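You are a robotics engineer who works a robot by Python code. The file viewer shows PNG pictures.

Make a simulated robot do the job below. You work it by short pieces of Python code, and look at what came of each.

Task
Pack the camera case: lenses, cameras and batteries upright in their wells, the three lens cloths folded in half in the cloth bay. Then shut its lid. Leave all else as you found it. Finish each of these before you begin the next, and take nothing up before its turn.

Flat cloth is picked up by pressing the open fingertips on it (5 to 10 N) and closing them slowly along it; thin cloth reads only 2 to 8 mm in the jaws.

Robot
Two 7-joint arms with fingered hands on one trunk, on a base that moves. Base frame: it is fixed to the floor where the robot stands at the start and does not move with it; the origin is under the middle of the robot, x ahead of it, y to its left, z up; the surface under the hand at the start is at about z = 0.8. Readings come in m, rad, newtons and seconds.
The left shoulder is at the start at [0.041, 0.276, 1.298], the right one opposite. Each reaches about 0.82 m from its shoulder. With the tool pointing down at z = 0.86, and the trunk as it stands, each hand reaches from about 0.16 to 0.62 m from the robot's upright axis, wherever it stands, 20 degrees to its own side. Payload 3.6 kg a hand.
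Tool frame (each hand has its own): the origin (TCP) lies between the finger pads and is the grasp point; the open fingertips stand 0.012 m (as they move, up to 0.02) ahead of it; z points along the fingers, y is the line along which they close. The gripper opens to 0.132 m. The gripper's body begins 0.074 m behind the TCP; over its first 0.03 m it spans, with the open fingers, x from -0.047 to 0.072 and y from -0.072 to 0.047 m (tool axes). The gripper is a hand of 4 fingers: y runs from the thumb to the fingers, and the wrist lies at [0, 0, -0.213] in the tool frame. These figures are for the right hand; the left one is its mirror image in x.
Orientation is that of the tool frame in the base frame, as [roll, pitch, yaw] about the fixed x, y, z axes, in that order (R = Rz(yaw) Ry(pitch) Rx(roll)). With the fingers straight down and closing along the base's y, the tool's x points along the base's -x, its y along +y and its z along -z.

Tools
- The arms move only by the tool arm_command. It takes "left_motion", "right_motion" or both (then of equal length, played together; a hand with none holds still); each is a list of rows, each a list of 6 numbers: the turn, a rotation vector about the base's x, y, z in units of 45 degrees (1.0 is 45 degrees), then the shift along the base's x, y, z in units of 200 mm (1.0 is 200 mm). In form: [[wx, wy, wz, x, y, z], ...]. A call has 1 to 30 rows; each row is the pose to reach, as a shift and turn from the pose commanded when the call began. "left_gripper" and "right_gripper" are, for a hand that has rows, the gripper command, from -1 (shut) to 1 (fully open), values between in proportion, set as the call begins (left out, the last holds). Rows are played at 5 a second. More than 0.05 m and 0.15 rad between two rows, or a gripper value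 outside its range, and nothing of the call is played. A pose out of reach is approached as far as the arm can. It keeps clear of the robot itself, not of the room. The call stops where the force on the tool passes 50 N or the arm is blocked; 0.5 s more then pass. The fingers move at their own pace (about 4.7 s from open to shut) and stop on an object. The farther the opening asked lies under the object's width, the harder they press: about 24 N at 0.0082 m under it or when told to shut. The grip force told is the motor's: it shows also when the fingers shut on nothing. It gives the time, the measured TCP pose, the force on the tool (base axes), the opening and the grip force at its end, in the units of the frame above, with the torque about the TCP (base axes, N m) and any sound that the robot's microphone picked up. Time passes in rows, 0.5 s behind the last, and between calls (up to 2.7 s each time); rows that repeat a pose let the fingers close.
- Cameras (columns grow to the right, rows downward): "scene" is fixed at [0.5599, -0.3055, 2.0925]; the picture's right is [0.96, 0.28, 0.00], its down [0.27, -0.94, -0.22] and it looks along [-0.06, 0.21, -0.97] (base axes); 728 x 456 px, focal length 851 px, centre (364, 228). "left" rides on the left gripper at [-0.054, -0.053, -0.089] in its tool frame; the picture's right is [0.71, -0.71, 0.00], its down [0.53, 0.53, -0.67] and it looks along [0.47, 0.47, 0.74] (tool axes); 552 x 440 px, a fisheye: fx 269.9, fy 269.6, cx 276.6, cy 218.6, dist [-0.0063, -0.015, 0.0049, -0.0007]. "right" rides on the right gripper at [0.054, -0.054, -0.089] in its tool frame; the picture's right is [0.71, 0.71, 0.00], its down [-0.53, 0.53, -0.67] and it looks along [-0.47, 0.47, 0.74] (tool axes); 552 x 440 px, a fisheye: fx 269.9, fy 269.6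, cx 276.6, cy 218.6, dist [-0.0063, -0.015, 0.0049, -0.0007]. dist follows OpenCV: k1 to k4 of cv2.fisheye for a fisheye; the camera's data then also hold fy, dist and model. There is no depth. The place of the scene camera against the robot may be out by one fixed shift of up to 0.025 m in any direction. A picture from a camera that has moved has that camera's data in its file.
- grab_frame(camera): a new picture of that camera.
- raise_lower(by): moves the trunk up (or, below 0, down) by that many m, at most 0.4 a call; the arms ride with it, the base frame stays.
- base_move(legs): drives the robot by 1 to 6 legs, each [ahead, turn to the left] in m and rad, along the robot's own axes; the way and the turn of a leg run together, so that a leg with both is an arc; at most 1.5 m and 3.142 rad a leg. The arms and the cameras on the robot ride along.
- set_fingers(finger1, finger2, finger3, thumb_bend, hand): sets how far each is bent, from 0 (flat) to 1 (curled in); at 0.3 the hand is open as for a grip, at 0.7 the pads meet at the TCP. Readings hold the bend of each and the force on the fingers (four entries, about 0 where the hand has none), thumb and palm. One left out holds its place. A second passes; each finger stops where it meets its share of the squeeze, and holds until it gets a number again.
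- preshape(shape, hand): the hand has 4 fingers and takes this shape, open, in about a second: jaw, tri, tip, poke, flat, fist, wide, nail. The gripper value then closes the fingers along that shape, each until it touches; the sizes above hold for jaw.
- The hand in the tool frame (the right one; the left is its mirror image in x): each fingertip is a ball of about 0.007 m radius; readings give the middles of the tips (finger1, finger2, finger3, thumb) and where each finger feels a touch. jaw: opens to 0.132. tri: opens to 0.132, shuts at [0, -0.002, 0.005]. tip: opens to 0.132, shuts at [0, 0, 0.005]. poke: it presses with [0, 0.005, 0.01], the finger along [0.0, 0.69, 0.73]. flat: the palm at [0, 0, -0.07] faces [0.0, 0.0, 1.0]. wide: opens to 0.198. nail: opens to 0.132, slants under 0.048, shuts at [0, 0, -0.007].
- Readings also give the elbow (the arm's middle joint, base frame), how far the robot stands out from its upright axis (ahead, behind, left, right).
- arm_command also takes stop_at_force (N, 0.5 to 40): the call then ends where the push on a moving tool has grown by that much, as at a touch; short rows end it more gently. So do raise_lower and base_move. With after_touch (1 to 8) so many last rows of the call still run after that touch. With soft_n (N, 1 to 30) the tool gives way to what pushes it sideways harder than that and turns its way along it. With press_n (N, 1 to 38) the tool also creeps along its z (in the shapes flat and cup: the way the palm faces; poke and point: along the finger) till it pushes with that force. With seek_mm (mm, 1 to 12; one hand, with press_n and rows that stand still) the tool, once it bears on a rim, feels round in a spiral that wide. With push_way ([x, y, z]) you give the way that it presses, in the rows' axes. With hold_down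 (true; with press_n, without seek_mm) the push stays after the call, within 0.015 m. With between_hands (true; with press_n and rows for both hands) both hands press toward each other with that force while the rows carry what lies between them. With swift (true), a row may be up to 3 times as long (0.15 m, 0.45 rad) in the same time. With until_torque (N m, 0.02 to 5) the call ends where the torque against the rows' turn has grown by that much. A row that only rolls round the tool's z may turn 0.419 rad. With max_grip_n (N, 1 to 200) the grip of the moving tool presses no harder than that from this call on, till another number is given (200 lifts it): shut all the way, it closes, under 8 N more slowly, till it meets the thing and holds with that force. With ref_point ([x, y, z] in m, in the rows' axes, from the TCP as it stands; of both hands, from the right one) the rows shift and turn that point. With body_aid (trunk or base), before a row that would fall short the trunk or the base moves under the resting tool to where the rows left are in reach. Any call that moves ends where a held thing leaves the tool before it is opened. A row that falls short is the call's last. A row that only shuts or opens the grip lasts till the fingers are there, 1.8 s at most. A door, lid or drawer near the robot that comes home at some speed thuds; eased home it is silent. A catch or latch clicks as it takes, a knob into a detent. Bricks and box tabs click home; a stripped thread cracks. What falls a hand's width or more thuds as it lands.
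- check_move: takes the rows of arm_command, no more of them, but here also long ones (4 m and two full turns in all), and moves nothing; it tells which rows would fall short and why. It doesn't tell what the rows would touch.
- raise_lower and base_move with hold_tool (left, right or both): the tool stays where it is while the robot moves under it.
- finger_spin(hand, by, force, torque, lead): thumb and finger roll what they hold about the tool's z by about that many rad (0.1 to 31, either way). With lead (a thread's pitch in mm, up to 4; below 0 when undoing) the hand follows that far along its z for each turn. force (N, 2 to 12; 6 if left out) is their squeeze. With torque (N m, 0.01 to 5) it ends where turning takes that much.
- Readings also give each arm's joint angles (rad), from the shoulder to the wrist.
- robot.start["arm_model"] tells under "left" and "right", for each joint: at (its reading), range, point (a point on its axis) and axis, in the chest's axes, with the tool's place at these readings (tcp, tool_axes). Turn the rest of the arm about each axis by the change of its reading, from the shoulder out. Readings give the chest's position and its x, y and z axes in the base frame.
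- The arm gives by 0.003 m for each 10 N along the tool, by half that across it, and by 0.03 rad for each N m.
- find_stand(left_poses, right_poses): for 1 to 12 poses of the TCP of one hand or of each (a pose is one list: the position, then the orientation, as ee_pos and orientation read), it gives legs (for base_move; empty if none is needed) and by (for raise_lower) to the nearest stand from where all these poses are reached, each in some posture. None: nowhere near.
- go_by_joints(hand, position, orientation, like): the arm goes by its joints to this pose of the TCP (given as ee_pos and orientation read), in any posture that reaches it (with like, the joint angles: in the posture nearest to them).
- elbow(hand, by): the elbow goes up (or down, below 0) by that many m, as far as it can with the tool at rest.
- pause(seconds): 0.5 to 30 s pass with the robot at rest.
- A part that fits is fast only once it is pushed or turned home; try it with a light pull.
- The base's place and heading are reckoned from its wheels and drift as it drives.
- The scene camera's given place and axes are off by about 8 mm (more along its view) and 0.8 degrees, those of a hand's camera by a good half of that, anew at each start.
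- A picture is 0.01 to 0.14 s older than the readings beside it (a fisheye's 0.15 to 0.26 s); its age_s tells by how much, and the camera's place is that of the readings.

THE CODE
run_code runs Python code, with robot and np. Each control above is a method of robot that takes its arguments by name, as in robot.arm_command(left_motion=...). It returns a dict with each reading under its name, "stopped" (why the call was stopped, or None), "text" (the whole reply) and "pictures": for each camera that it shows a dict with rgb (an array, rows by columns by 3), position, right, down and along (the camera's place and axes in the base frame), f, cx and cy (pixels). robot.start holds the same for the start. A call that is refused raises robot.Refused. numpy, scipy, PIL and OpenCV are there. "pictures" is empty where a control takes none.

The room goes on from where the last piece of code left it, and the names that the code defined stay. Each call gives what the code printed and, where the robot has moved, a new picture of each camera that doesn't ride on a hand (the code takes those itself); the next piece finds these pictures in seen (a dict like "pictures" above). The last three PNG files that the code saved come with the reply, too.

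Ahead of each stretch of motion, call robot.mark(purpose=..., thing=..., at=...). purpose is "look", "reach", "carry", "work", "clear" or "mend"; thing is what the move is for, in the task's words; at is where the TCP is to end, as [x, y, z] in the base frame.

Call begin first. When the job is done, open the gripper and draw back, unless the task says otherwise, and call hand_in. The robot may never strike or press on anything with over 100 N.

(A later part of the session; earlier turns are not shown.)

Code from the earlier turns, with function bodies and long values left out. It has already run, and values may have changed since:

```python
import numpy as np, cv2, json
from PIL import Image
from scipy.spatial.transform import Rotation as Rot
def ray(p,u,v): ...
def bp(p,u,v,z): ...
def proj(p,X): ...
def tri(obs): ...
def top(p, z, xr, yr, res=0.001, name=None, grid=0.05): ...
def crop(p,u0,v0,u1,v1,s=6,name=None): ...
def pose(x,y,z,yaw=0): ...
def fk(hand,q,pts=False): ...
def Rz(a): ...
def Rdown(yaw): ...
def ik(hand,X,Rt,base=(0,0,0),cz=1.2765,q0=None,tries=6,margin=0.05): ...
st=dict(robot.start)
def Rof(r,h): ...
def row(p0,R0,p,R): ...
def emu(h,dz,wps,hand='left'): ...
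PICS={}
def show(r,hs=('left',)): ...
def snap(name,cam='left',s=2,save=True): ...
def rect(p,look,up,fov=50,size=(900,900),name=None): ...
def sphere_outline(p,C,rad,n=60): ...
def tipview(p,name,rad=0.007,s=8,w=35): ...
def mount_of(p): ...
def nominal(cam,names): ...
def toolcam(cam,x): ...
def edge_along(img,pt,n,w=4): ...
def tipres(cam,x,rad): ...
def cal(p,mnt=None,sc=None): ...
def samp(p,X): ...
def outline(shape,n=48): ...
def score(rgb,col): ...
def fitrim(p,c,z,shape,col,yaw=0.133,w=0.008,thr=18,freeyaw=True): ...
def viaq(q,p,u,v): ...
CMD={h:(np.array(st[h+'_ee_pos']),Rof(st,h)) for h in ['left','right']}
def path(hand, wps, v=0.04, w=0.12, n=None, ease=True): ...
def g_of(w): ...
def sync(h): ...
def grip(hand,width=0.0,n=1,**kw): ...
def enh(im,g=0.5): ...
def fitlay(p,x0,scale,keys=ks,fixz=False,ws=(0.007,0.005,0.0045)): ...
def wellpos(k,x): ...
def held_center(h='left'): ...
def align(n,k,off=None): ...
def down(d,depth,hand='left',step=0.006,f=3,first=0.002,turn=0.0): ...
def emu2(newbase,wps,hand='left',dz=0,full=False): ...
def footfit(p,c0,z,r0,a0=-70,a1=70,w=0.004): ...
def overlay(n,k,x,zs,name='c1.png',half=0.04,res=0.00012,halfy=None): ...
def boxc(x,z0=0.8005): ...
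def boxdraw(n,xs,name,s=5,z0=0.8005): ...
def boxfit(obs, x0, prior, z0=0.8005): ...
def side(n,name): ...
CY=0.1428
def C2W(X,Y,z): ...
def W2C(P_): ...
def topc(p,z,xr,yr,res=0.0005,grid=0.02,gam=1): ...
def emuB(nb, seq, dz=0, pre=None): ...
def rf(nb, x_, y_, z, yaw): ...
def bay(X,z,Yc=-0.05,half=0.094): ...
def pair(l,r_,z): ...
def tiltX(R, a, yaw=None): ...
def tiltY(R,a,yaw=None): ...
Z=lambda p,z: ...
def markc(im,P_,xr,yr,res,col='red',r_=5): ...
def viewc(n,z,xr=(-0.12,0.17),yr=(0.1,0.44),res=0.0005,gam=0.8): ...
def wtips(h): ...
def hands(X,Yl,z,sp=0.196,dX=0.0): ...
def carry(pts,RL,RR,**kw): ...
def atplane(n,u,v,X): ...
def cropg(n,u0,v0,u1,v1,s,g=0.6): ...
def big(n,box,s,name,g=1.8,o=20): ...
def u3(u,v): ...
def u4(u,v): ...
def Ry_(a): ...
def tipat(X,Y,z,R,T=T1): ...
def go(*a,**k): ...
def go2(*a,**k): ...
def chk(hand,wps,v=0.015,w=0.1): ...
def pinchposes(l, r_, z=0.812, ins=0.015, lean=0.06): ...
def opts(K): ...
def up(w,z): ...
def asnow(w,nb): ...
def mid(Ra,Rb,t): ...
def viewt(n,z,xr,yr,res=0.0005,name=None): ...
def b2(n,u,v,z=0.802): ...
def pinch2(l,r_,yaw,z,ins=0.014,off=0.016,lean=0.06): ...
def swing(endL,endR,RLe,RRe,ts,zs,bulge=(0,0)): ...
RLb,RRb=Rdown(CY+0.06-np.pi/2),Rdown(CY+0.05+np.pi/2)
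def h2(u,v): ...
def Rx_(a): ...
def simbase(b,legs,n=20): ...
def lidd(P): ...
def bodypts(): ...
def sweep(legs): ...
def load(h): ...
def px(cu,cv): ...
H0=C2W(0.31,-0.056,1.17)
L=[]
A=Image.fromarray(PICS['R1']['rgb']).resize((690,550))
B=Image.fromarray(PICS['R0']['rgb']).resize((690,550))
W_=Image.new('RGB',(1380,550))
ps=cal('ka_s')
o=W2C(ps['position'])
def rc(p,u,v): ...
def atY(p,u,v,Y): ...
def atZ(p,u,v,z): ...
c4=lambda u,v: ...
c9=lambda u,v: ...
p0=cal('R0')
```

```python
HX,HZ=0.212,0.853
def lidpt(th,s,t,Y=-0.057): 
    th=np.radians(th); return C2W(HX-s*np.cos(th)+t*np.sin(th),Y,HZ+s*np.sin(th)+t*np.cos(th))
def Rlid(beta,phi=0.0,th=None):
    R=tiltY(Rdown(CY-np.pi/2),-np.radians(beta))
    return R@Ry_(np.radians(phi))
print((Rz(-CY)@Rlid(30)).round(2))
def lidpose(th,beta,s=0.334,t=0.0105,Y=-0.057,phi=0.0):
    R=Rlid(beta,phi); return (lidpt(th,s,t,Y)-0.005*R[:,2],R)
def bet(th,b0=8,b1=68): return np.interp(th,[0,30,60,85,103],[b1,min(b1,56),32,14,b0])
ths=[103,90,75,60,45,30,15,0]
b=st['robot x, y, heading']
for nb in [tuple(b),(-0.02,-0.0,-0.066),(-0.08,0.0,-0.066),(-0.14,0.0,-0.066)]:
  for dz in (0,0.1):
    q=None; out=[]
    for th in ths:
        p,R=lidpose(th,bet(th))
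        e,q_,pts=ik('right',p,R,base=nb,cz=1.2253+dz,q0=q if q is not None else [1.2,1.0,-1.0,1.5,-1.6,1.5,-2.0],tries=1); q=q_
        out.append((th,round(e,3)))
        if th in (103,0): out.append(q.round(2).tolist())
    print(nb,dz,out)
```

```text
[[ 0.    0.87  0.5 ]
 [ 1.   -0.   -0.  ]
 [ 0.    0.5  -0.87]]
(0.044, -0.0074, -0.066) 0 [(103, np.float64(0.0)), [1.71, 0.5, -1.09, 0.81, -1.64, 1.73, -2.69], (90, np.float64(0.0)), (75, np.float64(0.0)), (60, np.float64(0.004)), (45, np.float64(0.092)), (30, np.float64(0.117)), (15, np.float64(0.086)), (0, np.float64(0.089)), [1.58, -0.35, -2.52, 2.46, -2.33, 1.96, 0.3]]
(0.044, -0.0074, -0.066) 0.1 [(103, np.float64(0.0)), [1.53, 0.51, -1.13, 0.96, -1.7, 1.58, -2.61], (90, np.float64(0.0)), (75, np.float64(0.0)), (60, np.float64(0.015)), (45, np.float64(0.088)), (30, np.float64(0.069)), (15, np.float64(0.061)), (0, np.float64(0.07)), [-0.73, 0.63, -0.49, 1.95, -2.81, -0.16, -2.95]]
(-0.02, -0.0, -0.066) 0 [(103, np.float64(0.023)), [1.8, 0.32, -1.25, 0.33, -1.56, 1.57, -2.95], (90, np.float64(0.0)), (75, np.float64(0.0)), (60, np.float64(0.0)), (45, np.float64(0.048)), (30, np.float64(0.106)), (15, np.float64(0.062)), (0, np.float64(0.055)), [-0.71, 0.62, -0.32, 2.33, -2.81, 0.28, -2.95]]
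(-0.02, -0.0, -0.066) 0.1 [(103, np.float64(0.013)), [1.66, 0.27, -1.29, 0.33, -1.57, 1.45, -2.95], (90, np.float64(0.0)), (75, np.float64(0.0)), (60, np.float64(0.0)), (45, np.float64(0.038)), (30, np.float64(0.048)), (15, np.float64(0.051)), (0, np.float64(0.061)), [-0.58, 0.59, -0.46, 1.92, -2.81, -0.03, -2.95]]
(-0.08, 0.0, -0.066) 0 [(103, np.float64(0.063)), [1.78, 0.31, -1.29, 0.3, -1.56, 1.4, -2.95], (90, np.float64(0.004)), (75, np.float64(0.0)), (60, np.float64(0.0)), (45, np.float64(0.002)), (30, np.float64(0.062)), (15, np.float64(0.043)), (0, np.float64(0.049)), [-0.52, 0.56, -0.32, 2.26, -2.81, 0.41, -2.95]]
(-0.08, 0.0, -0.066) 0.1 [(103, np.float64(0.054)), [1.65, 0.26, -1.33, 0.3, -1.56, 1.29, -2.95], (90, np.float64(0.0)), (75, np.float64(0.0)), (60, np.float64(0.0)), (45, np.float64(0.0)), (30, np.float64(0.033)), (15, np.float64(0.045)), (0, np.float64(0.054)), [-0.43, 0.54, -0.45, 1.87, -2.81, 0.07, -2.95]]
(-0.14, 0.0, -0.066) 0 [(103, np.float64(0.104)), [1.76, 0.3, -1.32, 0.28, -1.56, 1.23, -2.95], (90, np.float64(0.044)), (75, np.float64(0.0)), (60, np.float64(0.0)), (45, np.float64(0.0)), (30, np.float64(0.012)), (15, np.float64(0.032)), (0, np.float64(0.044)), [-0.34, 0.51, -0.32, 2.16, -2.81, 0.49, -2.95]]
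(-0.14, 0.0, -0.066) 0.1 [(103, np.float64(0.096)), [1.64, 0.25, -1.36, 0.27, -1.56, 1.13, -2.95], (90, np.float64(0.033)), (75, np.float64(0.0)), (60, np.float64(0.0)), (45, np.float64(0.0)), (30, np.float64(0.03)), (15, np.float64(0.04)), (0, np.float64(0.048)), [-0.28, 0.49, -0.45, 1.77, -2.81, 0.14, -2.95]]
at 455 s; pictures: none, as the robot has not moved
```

```python
def Rlid(beta,phi=0.0,flip=True):
    R=tiltY(Rdown(CY+(np.pi/2 if flip else -np.pi/2)),-np.radians(beta))
    return R@Ry_(np.radians(phi))
print((Rz(-CY)@Rlid(30,10)).round(2))
def lidpose(th,beta,s=0.334,t=0.0105,Y=-0.057,phi=0.0):
    R=Rlid(beta,phi); return (lidpt(th,s,t,Y)-0.005*R[:,2],R)
def bet(th,b0=15,b1=50): return np.interp(th,[0,30,60,85,103],[b1,min(b1,45),30,18,b0])
for b1 in (35,50,65):
 for nb in [tuple(b),(-0.03,-0.0,-0.066)]:
  for dz in (0,0.1):
    q=np.array(st['right_joint angles']); out=[]
    for th in ths:
        p,R=lidpose(th,bet(th,b1=b1),Y=-0.085)
        e,q,pts=ik('right',p,R,base=nb,cz=1.2253+dz,q0=q,tries=1)
        out.append(round(float(e),3))
        if th in (103,0): out.append(q.round(2).tolist())
    print(b1,nb,dz,out)
```

```text
[[-0.09 -0.87  0.49]
 [-0.98  0.   -0.17]
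 [ 0.15 -0.5  -0.85]]
35 (0.044, -0.0074, -0.066) 0 [0.0, [1.6, 0.63, -0.99, 1.05, -1.75, 1.68, 0.52], 0.0, 0.0, 0.0, 0.061, 0.11, 0.112, 0.045, [-0.95, -0.35, -0.05, 2.46, -2.78, 1.04, -0.84]]
35 (0.044, -0.0074, -0.066) 0.1 [0.0, [1.42, 0.63, -1.03, 1.17, -1.83, 1.53, 0.58], 0.0, 0.0, 0.009, 0.062, 0.083, 0.03, 0.002, [-0.89, -0.35, 0.0, 2.28, -2.81, 0.99, -0.85]]
35 (-0.03, -0.0, -0.066) 0 [0.011, [1.79, 0.3, -1.16, 0.2, -1.65, 1.5, 0.06], 0.0, 0.0, 0.0, 0.011, 0.057, 0.065, 0.024, [-0.44, 0.35, -0.18, 2.46, -2.81, 1.34, 0.06]]
35 (-0.03, -0.0, -0.066) 0.1 [0.001, [1.63, 0.25, -1.04, 0.21, -1.8, 1.39, 0.06], 0.0, 0.0, 0.0, 0.006, 0.03, 0.02, 0.016, [-0.6, -0.35, 0.13, 2.18, -2.81, 1.11, -0.82]]
50 (0.044, -0.0074, -0.066) 0 [0.0, [1.6, 0.63, -0.99, 1.05, -1.75, 1.68, 0.52], 0.0, 0.0, 0.0, 0.074, 0.114, 0.085, 0.015, [-1.09, -0.35, -0.02, 2.46, -2.39, 0.87, -1.11]]
50 (0.044, -0.0074, -0.066) 0.1 [0.0, [1.42, 0.63, -1.03, 1.17, -1.83, 1.53, 0.58], 0.0, 0.0, 0.009, 0.073, 0.071, 0.008, 0.0, [-0.97, -0.23, -0.02, 2.16, -2.36, 0.66, -1.12]]
50 (-0.03, -0.0, -0.066) 0 [0.011, [1.79, 0.3, -1.16, 0.2, -1.65, 1.5, 0.06], 0.0, 0.0, 0.0, 0.023, 0.079, 0.069, 0.002, [-0.75, -0.26, -0.02, 2.46, -2.76, 1.03, -0.69]]
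50 (-0.03, -0.0, -0.066) 0.1 [0.001, [1.63, 0.25, -1.04, 0.21, -1.8, 1.39, 0.06], 0.0, 0.0, 0.0, 0.016, 0.038, 0.001, 0.0, [-0.72, -0.25, 0.03, 2.12, -2.6, 0.75, -0.9]]
65 (0.044, -0.0074, -0.066) 0 [0.0, [1.6, 0.63, -0.99, 1.05, -1.75, 1.68, 0.52], 0.0, 0.0, 0.0, 0.074, 0.114, 0.067, 0.0, [-1.1, 0.07, -0.17, 2.36, -2.07, 0.37, -1.15]]
65 (0.044, -0.0074, -0.066) 0.1 [0.0, [1.42, 0.63, -1.03, 1.17, -1.83, 1.53, 0.58], 0.0, 0.0, 0.009, 0.073, 0.071, 0.0, 0.0, [-0.95, -0.33, 0.13, 1.98, -1.67, 0.72, -1.83]]
65 (-0.03, -0.0, -0.066) 0 [0.011, [1.79, 0.3, -1.16, 0.2, -1.65, 1.5, 0.06], 0.0, 0.0, 0.0, 0.023, 0.079, 0.056, 0.0, [-0.85, -0.07, -0.09, 2.34, -2.4, 0.57, -0.86]]
65 (-0.03, -0.0, -0.066) 0.1 [0.001, [1.63, 0.25, -1.04, 0.21, -1.8, 1.39, 0.06], 0.0, 0.0, 0.0, 0.016, 0.038, 0.0, 0.0, [-0.7, 0.26, -0.29, 1.96, -2.7, 0.1, -0.38]]
at 455 s; pictures: none, as the robot has not moved
```

```python
def P6(p,R): return [float(v) for v in p]+[float(v) for v in Rot.from_matrix(R).as_euler('xyz')]
def bet(th,b0=20,b1=60): return np.interp(th,[0,30,60,85,103],[b1,min(b1,45),max(b0,26),b0,b0])
for b0,b1,phi in [(20,50,0),(20,65,0),(20,65,-12),(15,65,-12)]:
    r=robot.find_stand(right_poses=[P6(*lidpose(th,bet(th,b0,b1),Y=-0.085,phi=phi)) for th in ths])
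    print(b0,b1,phi,r['text'][:300])
print((Rz(-CY)@Rlid(30,-12)).round(2))
```

```text
20 50 0 legs: [[0.0, -1.571], [-0.225, 0.0], [0.0, 1.833]]
by: 0.1
20 65 0 legs: [[0.0, -1.571], [-0.225, 0.0], [0.0, 1.833]]
by: 0.1
20 65 -12 legs: [[0.0, -1.571], [-0.15, 0.0], [0.0, 1.571]]
by: 0.1
15 65 -12 legs: [[0.0, -1.571], [-0.15, 0.0], [0.0, 1.571]]
by: 0.1
[[ 0.1  -0.87  0.49]
 [-0.98  0.    0.21]
 [-0.18 -0.5  -0.85]]
at 455 s; pictures: scene
```

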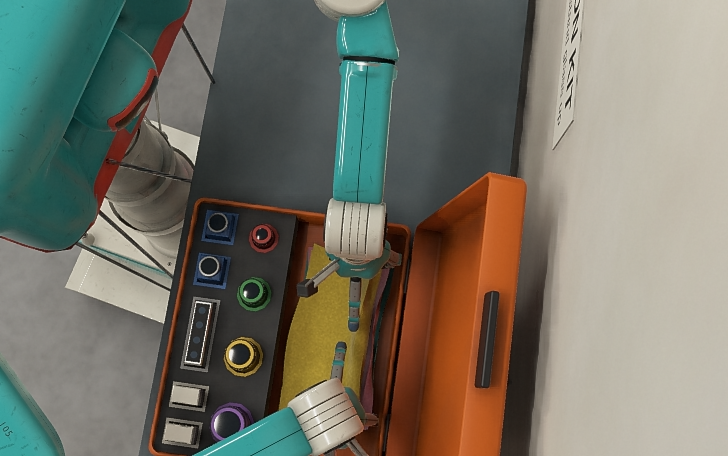

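```python
import itertools,time
ths=[103,85,65,50,38,26,13,0]
t0=time.time(); res=[]
def scan(nb,cz,b0,b1,phi,Y=-0.085,verbose=False,hand='right',flip=True):
    q=np.array([1.5,0.5,-1.0,0.8,-1.7,1.5,0.4]); E=[]; Q=[]
    for th in ths:
        p,R=lidpose(th,bet(th,b0,b1),Y=Y,phi=phi)
        e,q,pts=ik(hand,p,R,base=nb,cz=cz,q0=q,tries=1,margin=0.08); E.append(e); Q.append(q)
        if verbose: print(th,round(e,3),q.round(2),'elbow',pts[3].round(2))
        if e>0.03 and not verbose: return 9,9
    return max(E),np.abs(np.diff(Q,axis=0)).max()
for d,a_,cz,phi in itertools.product((-0.06,-0.1,-0.14,-0.18,-0.22),(-0.5,-0.25,0,0.25,0.5),(1.325,),(-12,0,12)):
    nb=simbase(b,[[d,a_]])[-1]
    e,j=scan(nb,cz,22,60,phi)
    if e<0.02: res.append((round(e,4),round(j,2),d,a_,cz,phi,nb.round(3).tolist()))
    if time.time()-t0>100: break
for x in sorted(res): print(x)
print(time.time()-t0)
```

```text
(np.float64(0.0062), np.float64(1.13), -0.1, 0, 1.325, -12, [-0.056, -0.001, -0.066])
(np.float64(0.0114), np.float64(1.08), -0.18, 0.25, 1.325, -12, [-0.132, -0.029, 0.184])
(np.float64(0.0154), np.float64(1.17), -0.06, -0.25, 1.325, 0, [-0.008, 0.014, -0.316])
8.357388496398926
at 455 s; pictures: none, as the robot has not moved
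```

```python
def emuR(nb,dz,poses,pre=None):
    bb=np.array(st['robot x, y, heading']); p0,R0=CMD['right']; A=Rz(bb[2]-nb[2])
    rows=[row(p0,R0,A@(np.array(p)-[nb[0],nb[1],dz])+[bb[0],bb[1],0],A@R) for p,R in poses]
    t=robot.check_move(right_motion=rows)['text']
    return 'ok' if t.startswith('every') else ' | '.join(l[:150] for l in t.split('\n') if 'short' in l)
ths=[103,90,77,65,55,45,36,27,18,9,0]
for d,a_,cz,phi,b0,b1 in [(-0.10,0,1.325,-12,22,60),(-0.10,0,1.325,-20,22,60),(-0.11,0,1.36,-15,22,60),(-0.10,0,1.40,-15,22,60),(-0.12,0,1.325,-15,25,50),(-0.12,0,1.28,-20,25,50),(-0.14,0.15,1.325,-15,25,55)]:
    nb=simbase(b,[[d,a_]])[-1]
    poses=[lidpose(th,bet(th,b0,b1),Y=-0.085,phi=phi) for th in ths]
    print((d,a_,cz,phi,b0,b1),scan(nb,cz,b0,b1,phi),emuR(nb,cz-1.2253,poses))
scan(simbase(b,[[-0.1,0]])[-1],1.325,22,60,-15,verbose=True)
```

```text
(-0.1, 0, 1.325, -12, 22, 60) (np.float64(0.009266860677495443), np.float64(1.0310457996577598)) ok
(-0.1, 0, 1.325, -20, 22, 60) (np.float64(0.01014097682284227), np.float64(0.8860464336489934)) right hand would fall short: row 1 (row 1: the arm is stretched; short by 0.014 m and 0.017 rad; another posture of the arm reaches the last pose; wit
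(-0.11, 0, 1.36, -15, 22, 60) (np.float64(0.013689940242816641), np.float64(0.8577001306714804)) right hand would fall short: row 1 (row 1: the arm is stretched; short by 0.023 m and 0.035 rad; another posture of the arm reaches the last pose; wit
(-0.1, 0, 1.4, -15, 22, 60) (np.float64(0.0080348005768815), np.float64(0.9232763209393517)) right hand would fall short: row 1 (row 1: the arm is stretched; short by 0.008 m and 0.017 rad; another posture of the arm reaches the last pose; wit
(-0.12, 0, 1.325, -15, 25, 50) (np.float64(0.013868562330018621), np.float64(0.8504543244128241)) right hand would fall short: row 1 (row 1: the arm is stretched; short by 0.024 m and 0.035 rad; another posture of the arm reaches the last pose; wit
(-0.12, 0, 1.28, -20, 25, 50) (np.float64(0.01913708098115257), np.float64(0.7724531127658512)) right hand would fall short: row 1 (row 1: the arm is stretched; short by 0.04 m and 0.052 rad; another posture of the arm reaches the last pose; with
(-0.14, 0.15, 1.325, -15, 25, 55) (np.float64(0.007750604913027384), np.float64(0.836072162895476)) ok
103 0.007 [ 1.58  0.33 -1.07  0.19 -1.48  1.24 -0.13] elbow [ 0.28 -0.28  1.36]
90 0.0 [ 1.42  0.76 -1.09  1.12 -1.54  1.25  0.36] elbow [ 0.25 -0.42  1.35]
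77 0.0 [ 1.31  0.99 -1.07  1.59 -1.6   1.2   0.6 ] elbow [ 0.2  -0.48  1.34]
65 0.0 [ 1.2   1.17 -1.06  1.93 -1.68  1.11  0.77] elbow [ 0.16 -0.53  1.34]
55 0.0 [ 1.06  1.3  -1.05  2.19 -1.86  1.    0.91] elbow [ 0.12 -0.55  1.33]
45 0.0 [ 0.83  1.39 -1.03  2.39 -2.21  0.89  1.08] elbow [ 0.07 -0.57  1.31]
36 0.004 [-0.03  0.45 -0.05  2.43 -2.45  1.54  0.2 ] elbow [-0.04 -0.42  1.04]
27 0.002 [-0.29  0.29 -0.01  2.43 -2.51  1.31 -0.09] elbow [-0.13 -0.37  1.03]
18 0.0 [-0.48  0.28 -0.05  2.34 -2.47  1.01 -0.29] elbow [-0.19 -0.35  1.05]
9 0.0 [-0.57  0.31 -0.11  2.17 -2.34  0.7  -0.5 ] elbow [-0.21 -0.36  1.06]
0 0.0 [-0.54  0.43 -0.26  1.94 -2.09  0.35 -0.74] elbow [-0.21 -0.39  1.07]
at 455 s; pictures: scene
```

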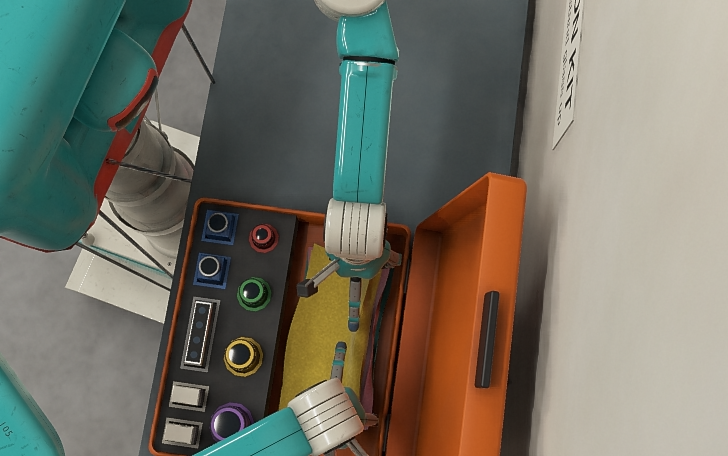

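```python
def bet2(th,b1=68): return np.interp(th,[0,20,40,60,80,103],[b1,52,38,27,20,18])
def run(nb,cz,ths,q,phi=0,Y=-0.07,b1=68):
    out=[]
    for th in ths:
        p,R=lidpose(th,bet2(th,b1),Y=Y,phi=phi)
        e,q,pts=ik('right',p,R,base=nb,cz=cz,q0=q,tries=1,margin=0.08); out.append((th,round(float(e),3),round(float(q[3]),2),round(float(pts[3][2]),2)))
    return out,q
for cz in (1.225,1.325):
    o1,q1=run(b,cz,[103,90,80],np.array([1.5,0.5,-1.0,0.8,-1.7,1.5,0.4])); print(cz,o1,emuR(b,cz-1.2253,[lidpose(th,bet2(th),Y=-0.07) for th in (103,90,80)]))
    for d in (-0.17,-0.2,-0.23):
        nb=simbase(b,[[d,0]])[-1]; T_=[80,68,55,45,36,27,18,9,0]
        o2,q2=run(nb,cz,T_,q1); print('  ',d,[x[1:] for x in o2],emuR(nb,cz-1.2253,[lidpose(th,bet2(th),Y=-0.07) for th in T_])[:200])
```

```text
1.225 [(103, 0.0, 1.14, 1.29), (90, 0.0, 1.58, 1.29), (80, 0.0, 1.86, 1.29)] ok
   -0.17 [(0.0, 0.91, 1.3), (0.0, 1.5, 1.28), (0.0, 1.94, 1.26), (0.0, 2.22, 1.24), (0.0, 2.42, 1.21), (0.02, 2.43, 0.96), (0.028, 2.43, 0.93), (0.005, 2.39, 0.94), (0.0, 2.18, 0.95)] right hand would fall short: row 6, 7, 8, 9 (row 6: joint 4, 5 at its end (1 is at the shoulder); short by 0.009 m and 0.017 rad; another posture of t
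   -0.2 [(0.0, 0.56, 1.31), (0.0, 1.33, 1.28), (0.0, 1.81, 1.25), (0.0, 2.11, 1.23), (0.0, 2.31, 1.21), (0.0, 2.43, 1.15), (0.018, 2.42, 1.0), (0.008, 2.31, 0.93), (0.0, 2.13, 0.94)] right hand would fall short: row 7, 8, 9 (row 7: joint 5 at its end (1 is at the shoulder); short by 0.016 m and 0.035 rad; another posture of the arm
   -0.23 [(0.013, 0.2, 1.32), (0.0, 1.14, 1.33), (0.0, 1.68, 1.32), (0.0, 1.99, 1.3), (0.0, 2.2, 1.28), (0.0, 2.34, 1.24), (0.014, 2.33, 1.02), (0.011, 2.23, 0.93), (0.0, 2.06, 0.93)] right hand would fall short: row 1, 7, 8, 9 (row 1: the arm is stretched; short by 0.022 m and 0.017 rad; another posture of the arm reaches the last 
1.325 [(103, 0.0, 1.25, 1.34), (90, 0.0, 1.68, 1.34), (80, 0.0, 1.96, 1.34)] right hand would fall short: row 3 (row 3: the arm would meet the other arm; short by 0.011 m and 0.0 rad; the last pose is in reach with the trunk mo
   -0.17 [(0.0, 1.05, 1.34), (0.0, 1.57, 1.32), (0.0, 1.97, 1.3), (0.0, 2.2, 1.27), (0.0, 2.33, 1.24), (0.019, 2.33, 1.12), (0.014, 2.23, 1.04), (0.0, 2.07, 1.04), (0.0, 1.81, 1.04)] right hand would fall short: row 6, 7, 8, 9 (row 6: joint 5 at its end (1 is at the shoulder); short by 0.017 m and 0.035 rad; another posture of the 
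   -0.2 [(0.0, 0.77, 1.35), (0.0, 1.41, 1.32), (0.0, 1.84, 1.3), (0.0, 2.08, 1.27), (0.0, 2.23, 1.24), (0.014, 2.25, 1.14), (0.017, 2.16, 1.03), (0.0, 2.01, 1.04), (0.0, 1.76, 1.03)] right hand would fall short: row 6, 7, 8, 9 (row 6: joint 5 at its end (1 is at the shoulder); short by 0.008 m and 0.017 rad; another posture of the 
   -0.23 [(0.003, 0.2, 1.37), (0.0, 1.23, 1.35), (0.0, 1.71, 1.33), (0.0, 1.97, 1.3), (0.0, 2.12, 1.27), (0.009, 2.16, 1.16), (0.02, 2.07, 1.02), (0.0, 1.94, 1.03), (0.0, 1.69, 1.02)] right hand would fall short: row 7, 8, 9 (row 7: joint 5 at its end (1 is at the shoulder); short by 0.052 m and 0.105 rad; another posture of the arm
at 455 s; pictures: scene
```

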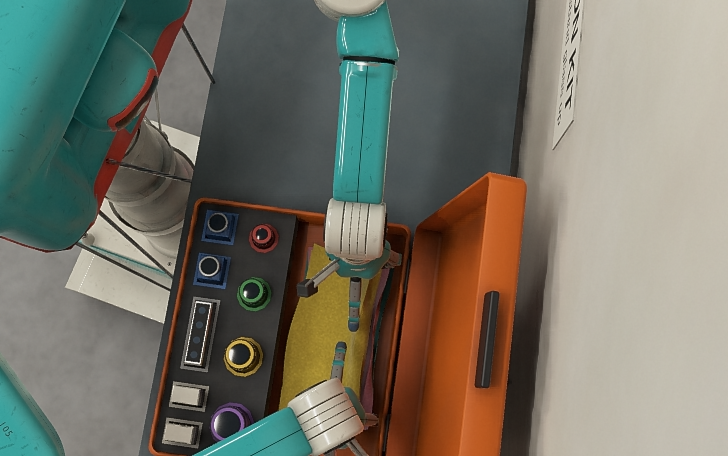

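```python
def run(nb,cz,ths,q,phi=0,Y=-0.07,b1=68,bf=bet2):
    E=[];Q=[]
    for th in ths:
        p,R=lidpose(th,bf(th,b1),Y=Y,phi=phi)
        e,q,pts=ik('right',p,R,base=nb,cz=cz,q0=q,tries=1,margin=0.12); E.append(e); Q.append(q)
    return np.array(E),np.array(Q)
t0=time.time()
for cz,phi,(ths_,d),a_ in itertools.product((1.225,1.325),(0,-8,-15),((80,-0.19),(68,-0.24),(68,-0.28)),(-0.3,0,0.3)):
    nb=simbase(b,[[d,a_]])[-1]; T_=[t for t in [80,68,55,45,36,27,18,9,0] if t<=ths_]
    E,Q=run(nb,cz,T_,np.array([1.4,0.6,-1.0,1.0,-1.7,1.3,0.4]),phi)
    if E.max()<0.004: print(cz,phi,ths_,d,a_,'err %.4f jump %.2f q4 %.2f..%.2f q5min %.2f q6min %.2f'%(E.max(),np.abs(np.diff(Q,axis=0)).max(),Q[:,3].min(),Q[:,3].max(),Q[:,4].min(),Q[:,5].min()),emuR(nb,cz-1.2253,[lidpose(th,bet2(th),Y=-0.07,phi=phi) for th in T_])[:120])
print(time.time()-t0)
```

```text
1.225 -8 68 -0.24 0 err 0.0001 jump 0.85 q4 1.03..2.28 q5min -2.74 q6min 0.53 ok
1.225 -8 68 -0.28 0 err 0.0001 jump 0.96 q4 0.62..2.15 q5min -2.74 q6min 0.52 ok
1.225 -15 80 -0.19 0 err 0.0001 jump 0.73 q4 0.60..2.39 q5min -2.74 q6min 0.34 ok
1.225 -15 68 -0.24 0 err 0.0000 jump 0.58 q4 0.99..2.24 q5min -2.74 q6min 0.35 ok
1.225 -15 68 -0.28 0 err 0.0000 jump 0.82 q4 0.52..2.10 q5min -2.74 q6min 0.34 ok
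1.225 -15 68 -0.28 0.3 err 0.0003 jump 0.66 q4 1.31..2.39 q5min -2.74 q6min 0.44 ok
1.325 -8 80 -0.19 0 err 0.0002 jump 0.93 q4 0.84..2.26 q5min -2.74 q6min 0.16 ok
1.325 -8 68 -0.24 0 err 0.0004 jump 1.13 q4 1.13..2.11 q5min -2.74 q6min 0.18 ok
1.325 -8 68 -0.28 0 err 0.0001 jump 0.74 q4 0.77..1.96 q5min -2.74 q6min 0.16 ok
1.325 -15 80 -0.19 0 err 0.0000 jump 0.62 q4 0.79..2.23 q5min -2.74 q6min 0.03 ok
1.325 -15 68 -0.24 0 err 0.0000 jump 0.51 q4 1.08..2.06 q5min -2.74 q6min 0.04 ok
1.325 -15 68 -0.24 0.3 err 0.0001 jump 0.67 q4 1.60..2.33 q5min -2.74 q6min 0.06 ok
1.325 -15 68 -0.28 0 err 0.0000 jump 0.68 q4 0.69..1.91 q5min -2.74 q6min 0.03 ok
1.325 -15 68 -0.28 0.3 err 0.0001 jump 0.79 q4 1.39..2.22 q5min -2.74 q6min 0.10 ok
11.777621507644653
at 455 s; pictures: scene
```

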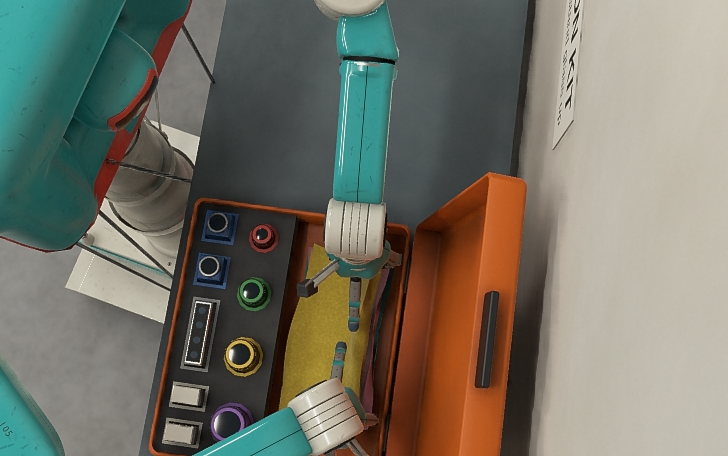

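```python
robot.mark(purpose='work',thing='yellow lens cloth (stroke its fold flat)',at=[float(v) for v in C2W(0.141,0.057,0.832)])
W=[(C2W(0.115,0.058,0.854),RLb),(C2W(0.106,0.057,0.843),RLb),(C2W(0.112,0.057,0.8325),RLb)]
r=go('left',W,v=0.011)
r=go('left',[(C2W(0.141,0.057,0.8315),RLb)],v=0.005,hold=2,stop_at_force=3)
print([W2C(t).round(3) for t in wtips('left')])
snap('ko_l','left'); snap('ko_r','right',save=False)
big('ko_r',(50,220,170,340),9,'w0.png',g=2.2,o=10)
```

```text
stopped: None t 456.5 base [0.044, -0.0074, -0.066] chest [0.048, -0.0044, 1.2253]
left p [0.4424, -0.1004, 0.8325] o [3.14, -0.002, 1.768] F [-0.4, 0.3, -0.2] T [-0.06, -0.03, 0.0] w 0.0795 gf 0.1 ff [0.0, 0.0, 0.0, 0.0, 0.0, 0.1]
   q [1.377, 0.037, -1.602, 1.14, -1.712, 1.215, -1.471] elbow [0.3861, 0.1631, 1.152]
stopped: None t 458.7 base [0.044, -0.0074, -0.066] chest [0.048, -0.0044, 1.2253]
left p [0.4711, -0.0971, 0.832] o [3.14, 0.0, 1.766] F [-0.4, 0.1, -0.2] T [-0.03, -0.05, 0.02] w 0.0795 gf 0.1 ff [0.0, 0.1, 0.0, 0.0, 0.1, 0.1]
   q [1.374, 0.021, -1.585, 1.014, -1.682, 1.215, -1.59] elbow [0.384, 0.1591, 1.1502]
[array([ 0.145, -0.04 ,  0.839]), array([0.172, 0.055, 0.827]), array([0.138, 0.086, 0.827]), array([0.137, 0.054, 0.829])]
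at 459 s; pictures: scene, ko_l.png, w0.png
```

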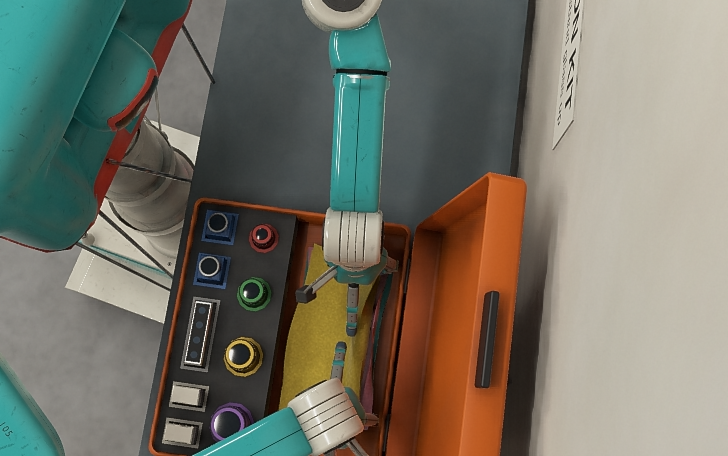

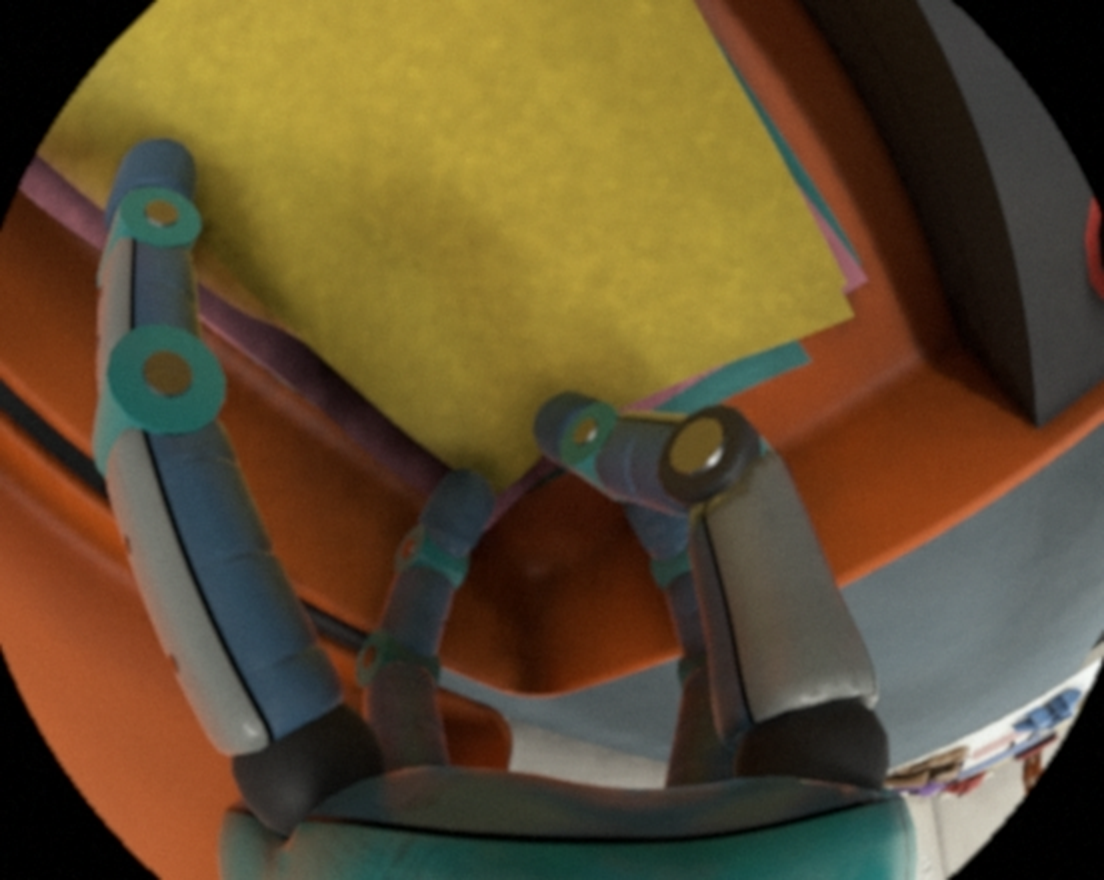

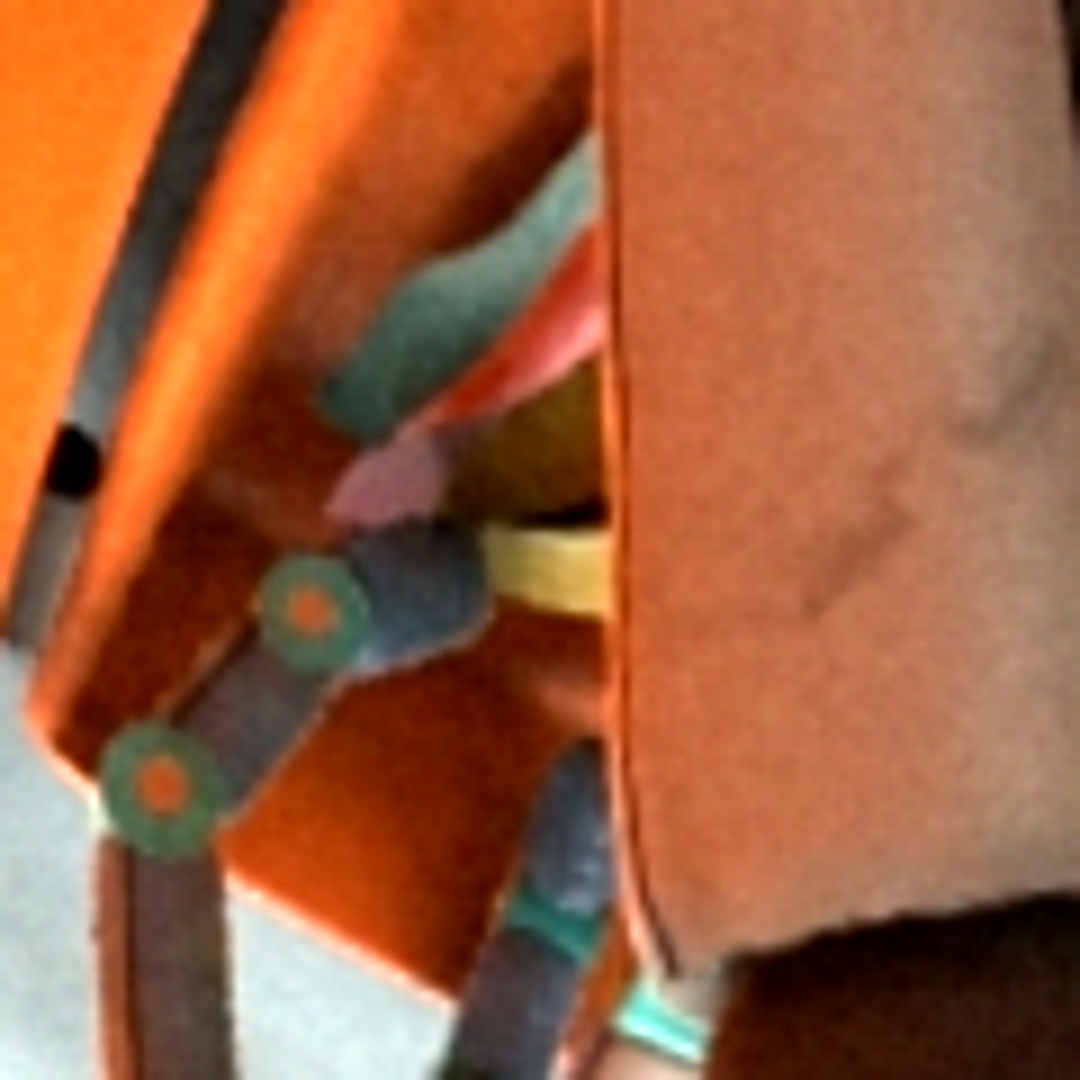

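```python
TI_L=np.array([-0.0939,0.0003,-0.0074]); TI_R=np.array([-0.0941,0.0,-0.0077])
OFF_L=np.array([0.001,0.0,0.0]); OFF_R=np.array([0.002,-0.013,0.0])
def sidepose(h,th,gap=0.0,s=0.18,t=0.021,beta=20,lean=0.2):
    sg=1 if h=='left' else -1
    R=tiltY(tiltX(Rdown(CY-sg*np.pi/2),-sg*lean),-np.radians(beta))
    Y=(0.129+0.007+gap) if h=='left' else (-0.243-0.007-gap)
    P=lidpt(th,s,t,Y)+Rz(CY)@(OFF_L if h=='left' else OFF_R)
    return (P-R@(TI_L if h=='left' else TI_R),R)
for h in ('left','right'):
    for th in (103,50,0):
        p,R=sidepose(h,th)
        print(h,th,'tcp',W2C(p).round(3),'cam',W2C(p+R@[0.054*(1 if h=='right' else -1),-0.054,-0.089]).round(3),'wrist',W2C(p+R@[0,0,-0.213]).round(3))
for s_,beta in [(0.18,20),(0.2,25),(0.22,30),(0.2,20)]:
    seqL=[(C2W(0.125,0.08,0.92),RLb),(C2W(0.15,0.24,0.98),RLb)]+[sidepose('left',103,0.015,s_,beta=beta)]+[sidepose('left',th,0,s_,beta=beta) for th in (103,85,65,45,25,10,0,-2)]
    seqR=[(C2W(0.125,-0.18,0.92),RRb),(C2W(0.15,-0.36,0.98),RRb)]+[sidepose('right',103,0.015,s_,beta=beta)]+[sidepose('right',th,0,s_,beta=beta) for th in (103,85,65,45,25,10,0,-2)]
    print(s_,beta,emuB(st['robot x, y, heading'],list(zip(seqL,seqR))))
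    for h,seq in (('left',seqL),('right',seqR)):
        q=np.array(st[h+'_joint angles']); o=[]
        for p,R in seq:
            e,q,pts=ik(h,p,R,base=b,cz=1.2253,q0=q,tries=1); o.append((round(float(e),3),round(float(q[3]),2)))
        print('  ',h,o[2:])
```

```text
left 103 tcp [0.283 0.227 0.999] cam [0.198 0.191 1.073] wrist [0.211 0.269 1.195]
left 50 tcp [0.122 0.227 0.98 ] cam [0.038 0.191 1.054] wrist [0.051 0.269 1.176]
left 0 tcp [0.042 0.227 0.85 ] cam [-0.043  0.191  0.923] wrist [-0.03   0.269  1.046]
right 103 tcp [ 0.284 -0.354  0.999] cam [ 0.309 -0.424  1.089] wrist [ 0.213 -0.396  1.195]
right 50 tcp [ 0.123 -0.354  0.98 ] cam [ 0.148 -0.424  1.07 ] wrist [ 0.052 -0.396  1.176]
right 0 tcp [ 0.043 -0.354  0.849] cam [ 0.068 -0.424  0.94 ] wrist [-0.028 -0.396  1.046]
0.18 20 ok
   left [(0.0, 1.75), (0.0, 1.72), (0.0, 1.94), (0.0, 2.15), (0.0, 2.3), (0.0, 2.34), (0.0, 2.3), (0.0, 2.24), (0.0, 2.23)]
   right [(0.002, 0.2), (0.0, 0.46), (0.0, 1.03), (0.0, 1.36), (0.0, 1.56), (0.0, 1.66), (0.0, 1.65), (0.0, 1.61), (0.0, 1.6)]
0.2 25 ok
   left [(0.0, 1.8), (0.0, 1.77), (0.0, 2.01), (0.0, 2.23), (0.0, 2.38), (0.0, 2.41), (0.0, 2.36), (0.0, 2.29), (0.0, 2.27)]
   right [(0.0, 0.49), (0.0, 0.63), (0.0, 1.13), (0.0, 1.46), (0.0, 1.67), (0.0, 1.76), (0.0, 1.74), (0.0, 1.69), (0.0, 1.68)]
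0.22 30 ok
   left [(0.0, 1.84), (0.0, 1.81), (0.0, 2.07), (0.0, 2.3), (0.0, 2.45), (0.0, 2.46), (0.0, 2.39), (0.0, 2.3), (0.0, 2.28)]
   right [(0.0, 0.64), (0.0, 0.75), (0.0, 1.22), (0.0, 1.55), (0.0, 1.76), (0.0, 1.84), (0.0, 1.82), (0.0, 1.76), (0.0, 1.74)]
0.2 20 right hand would fall short: row 3 (row 3: the arm is stretched; short by 0.005 m and 0.017 rad; another posture of the arm reaches the last pose; with body_aid the robot
   left [(0.0, 1.74), (0.0, 1.71), (0.0, 1.96), (0.0, 2.19), (0.0, 2.35), (0.0, 2.39), (0.0, 2.34), (0.0, 2.28), (0.0, 2.26)]
   right [(0.004, 0.2), (0.0, 0.38), (0.0, 1.05), (0.0, 1.41), (0.0, 1.63), (0.0, 1.73), (0.0, 1.72), (0.0, 1.67), (0.0, 1.66)]
at 459 s; pictures: scene
```

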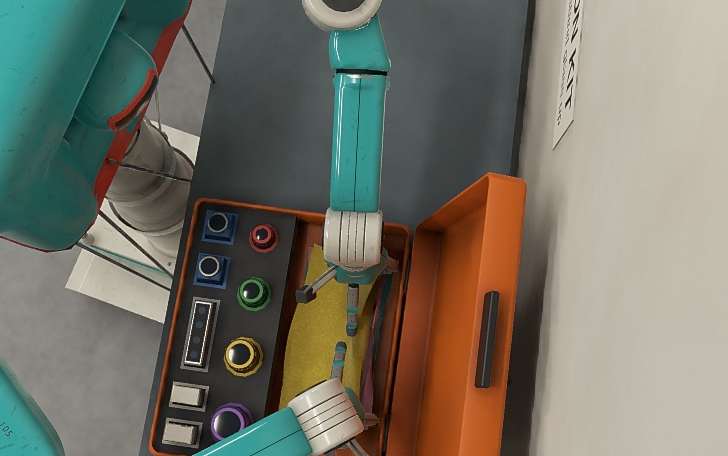

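```python
S_=0.19
def SPL(th,gap=0.0): return sidepose('left',th,gap,S_,beta=22)
def SPR(th,gap=0.0): return sidepose('right',th,gap,S_,beta=30)
RLs,RRs=SPL(103)[1],SPR(103)[1]
robot.mark(purpose='clear',thing='yellow lens cloth',at=[float(v) for v in C2W(0.16,0.235,0.98)])
sync('left')
WL=[(C2W(0.139,0.058,0.868),RLb),(C2W(0.132,0.11,0.925),mid(RLb,RLs,0.2)),(C2W(0.16,0.235,0.98),mid(RLb,RLs,0.7))]
WR=[(C2W(0.140,-0.166,0.89),RRb),(C2W(0.132,-0.225,0.935),mid(RRb,RRs,0.2)),(C2W(0.16,-0.36,0.98),mid(RRb,RRs,0.7))]
r=go2(WL,WR,v=0.024,w=0.07,hold=2)
snap('kp_s','scene'); snap('kp_l','left',save=False); snap('kp_r','right',save=False)
Image.fromarray(viewc('kp_s',0.814,(0.02,0.22),(-0.2,0.13),0.00025)).save('w0.png')
W_=Image.new('RGB',(1380,550)); W_.paste(Image.fromarray(PICS['kp_l']['rgb']).resize((690,550)),(0,0)); W_.paste(Image.fromarray(PICS['kp_r']['rgb']).resize((690,550)),(690,0)); W_.save('w1.png')
```

```text
stopped: None t 461.8 base [0.044, -0.0074, -0.066] chest [0.048, -0.0044, 1.2253]
left p [0.4658, 0.0851, 0.9798] o [2.873, 0.131, 1.694] F [-0.4, 0.2, -0.2] T [-0.05, -0.05, 0.01] w 0.0795 gf 0.2 ff [0.0, 0.1, 0.0, 0.0, 0.0, 0.0]
   q [1.524, 0.836, -1.559, 2.112, -1.934, 1.222, -1.255] elbow [0.397, 0.3819, 1.2689]
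right p [0.5488, -0.5075, 0.9803] o [-2.768, 0.131, -1.356] F [-0.2, 0.0, 0.5] T [-0.03, 0.02, -0.01] w 0.031 gf 0.1 ff [0.0, 0.1, 0.0, 0.0, 0.2, 0.0]
   q [0.813, 1.314, -0.813, 1.415, -1.511, 1.138, -0.051] elbow [0.1898, -0.5712, 1.1998]
left tips [[-0.0939, 0.0003, -0.0074], [0.0002, 0.0324, 0.0049], [0.0327, 0.0, 0.0051], [0.0003, -0.0025, 0.0032]] [0.08, 0.55, 0.54, 0.73]
right tips [[0.0334, -0.0002, 0.006], [0.0001, 0.0017, 0.002], [-0.0941, 0.0, -0.0077], [-0.0002, -0.0326, 0.0048]] [0.54, 0.73, 0.08, 0.55]
at 462 s; pictures: scene, kp_s.png, w0.png, w1.png
```

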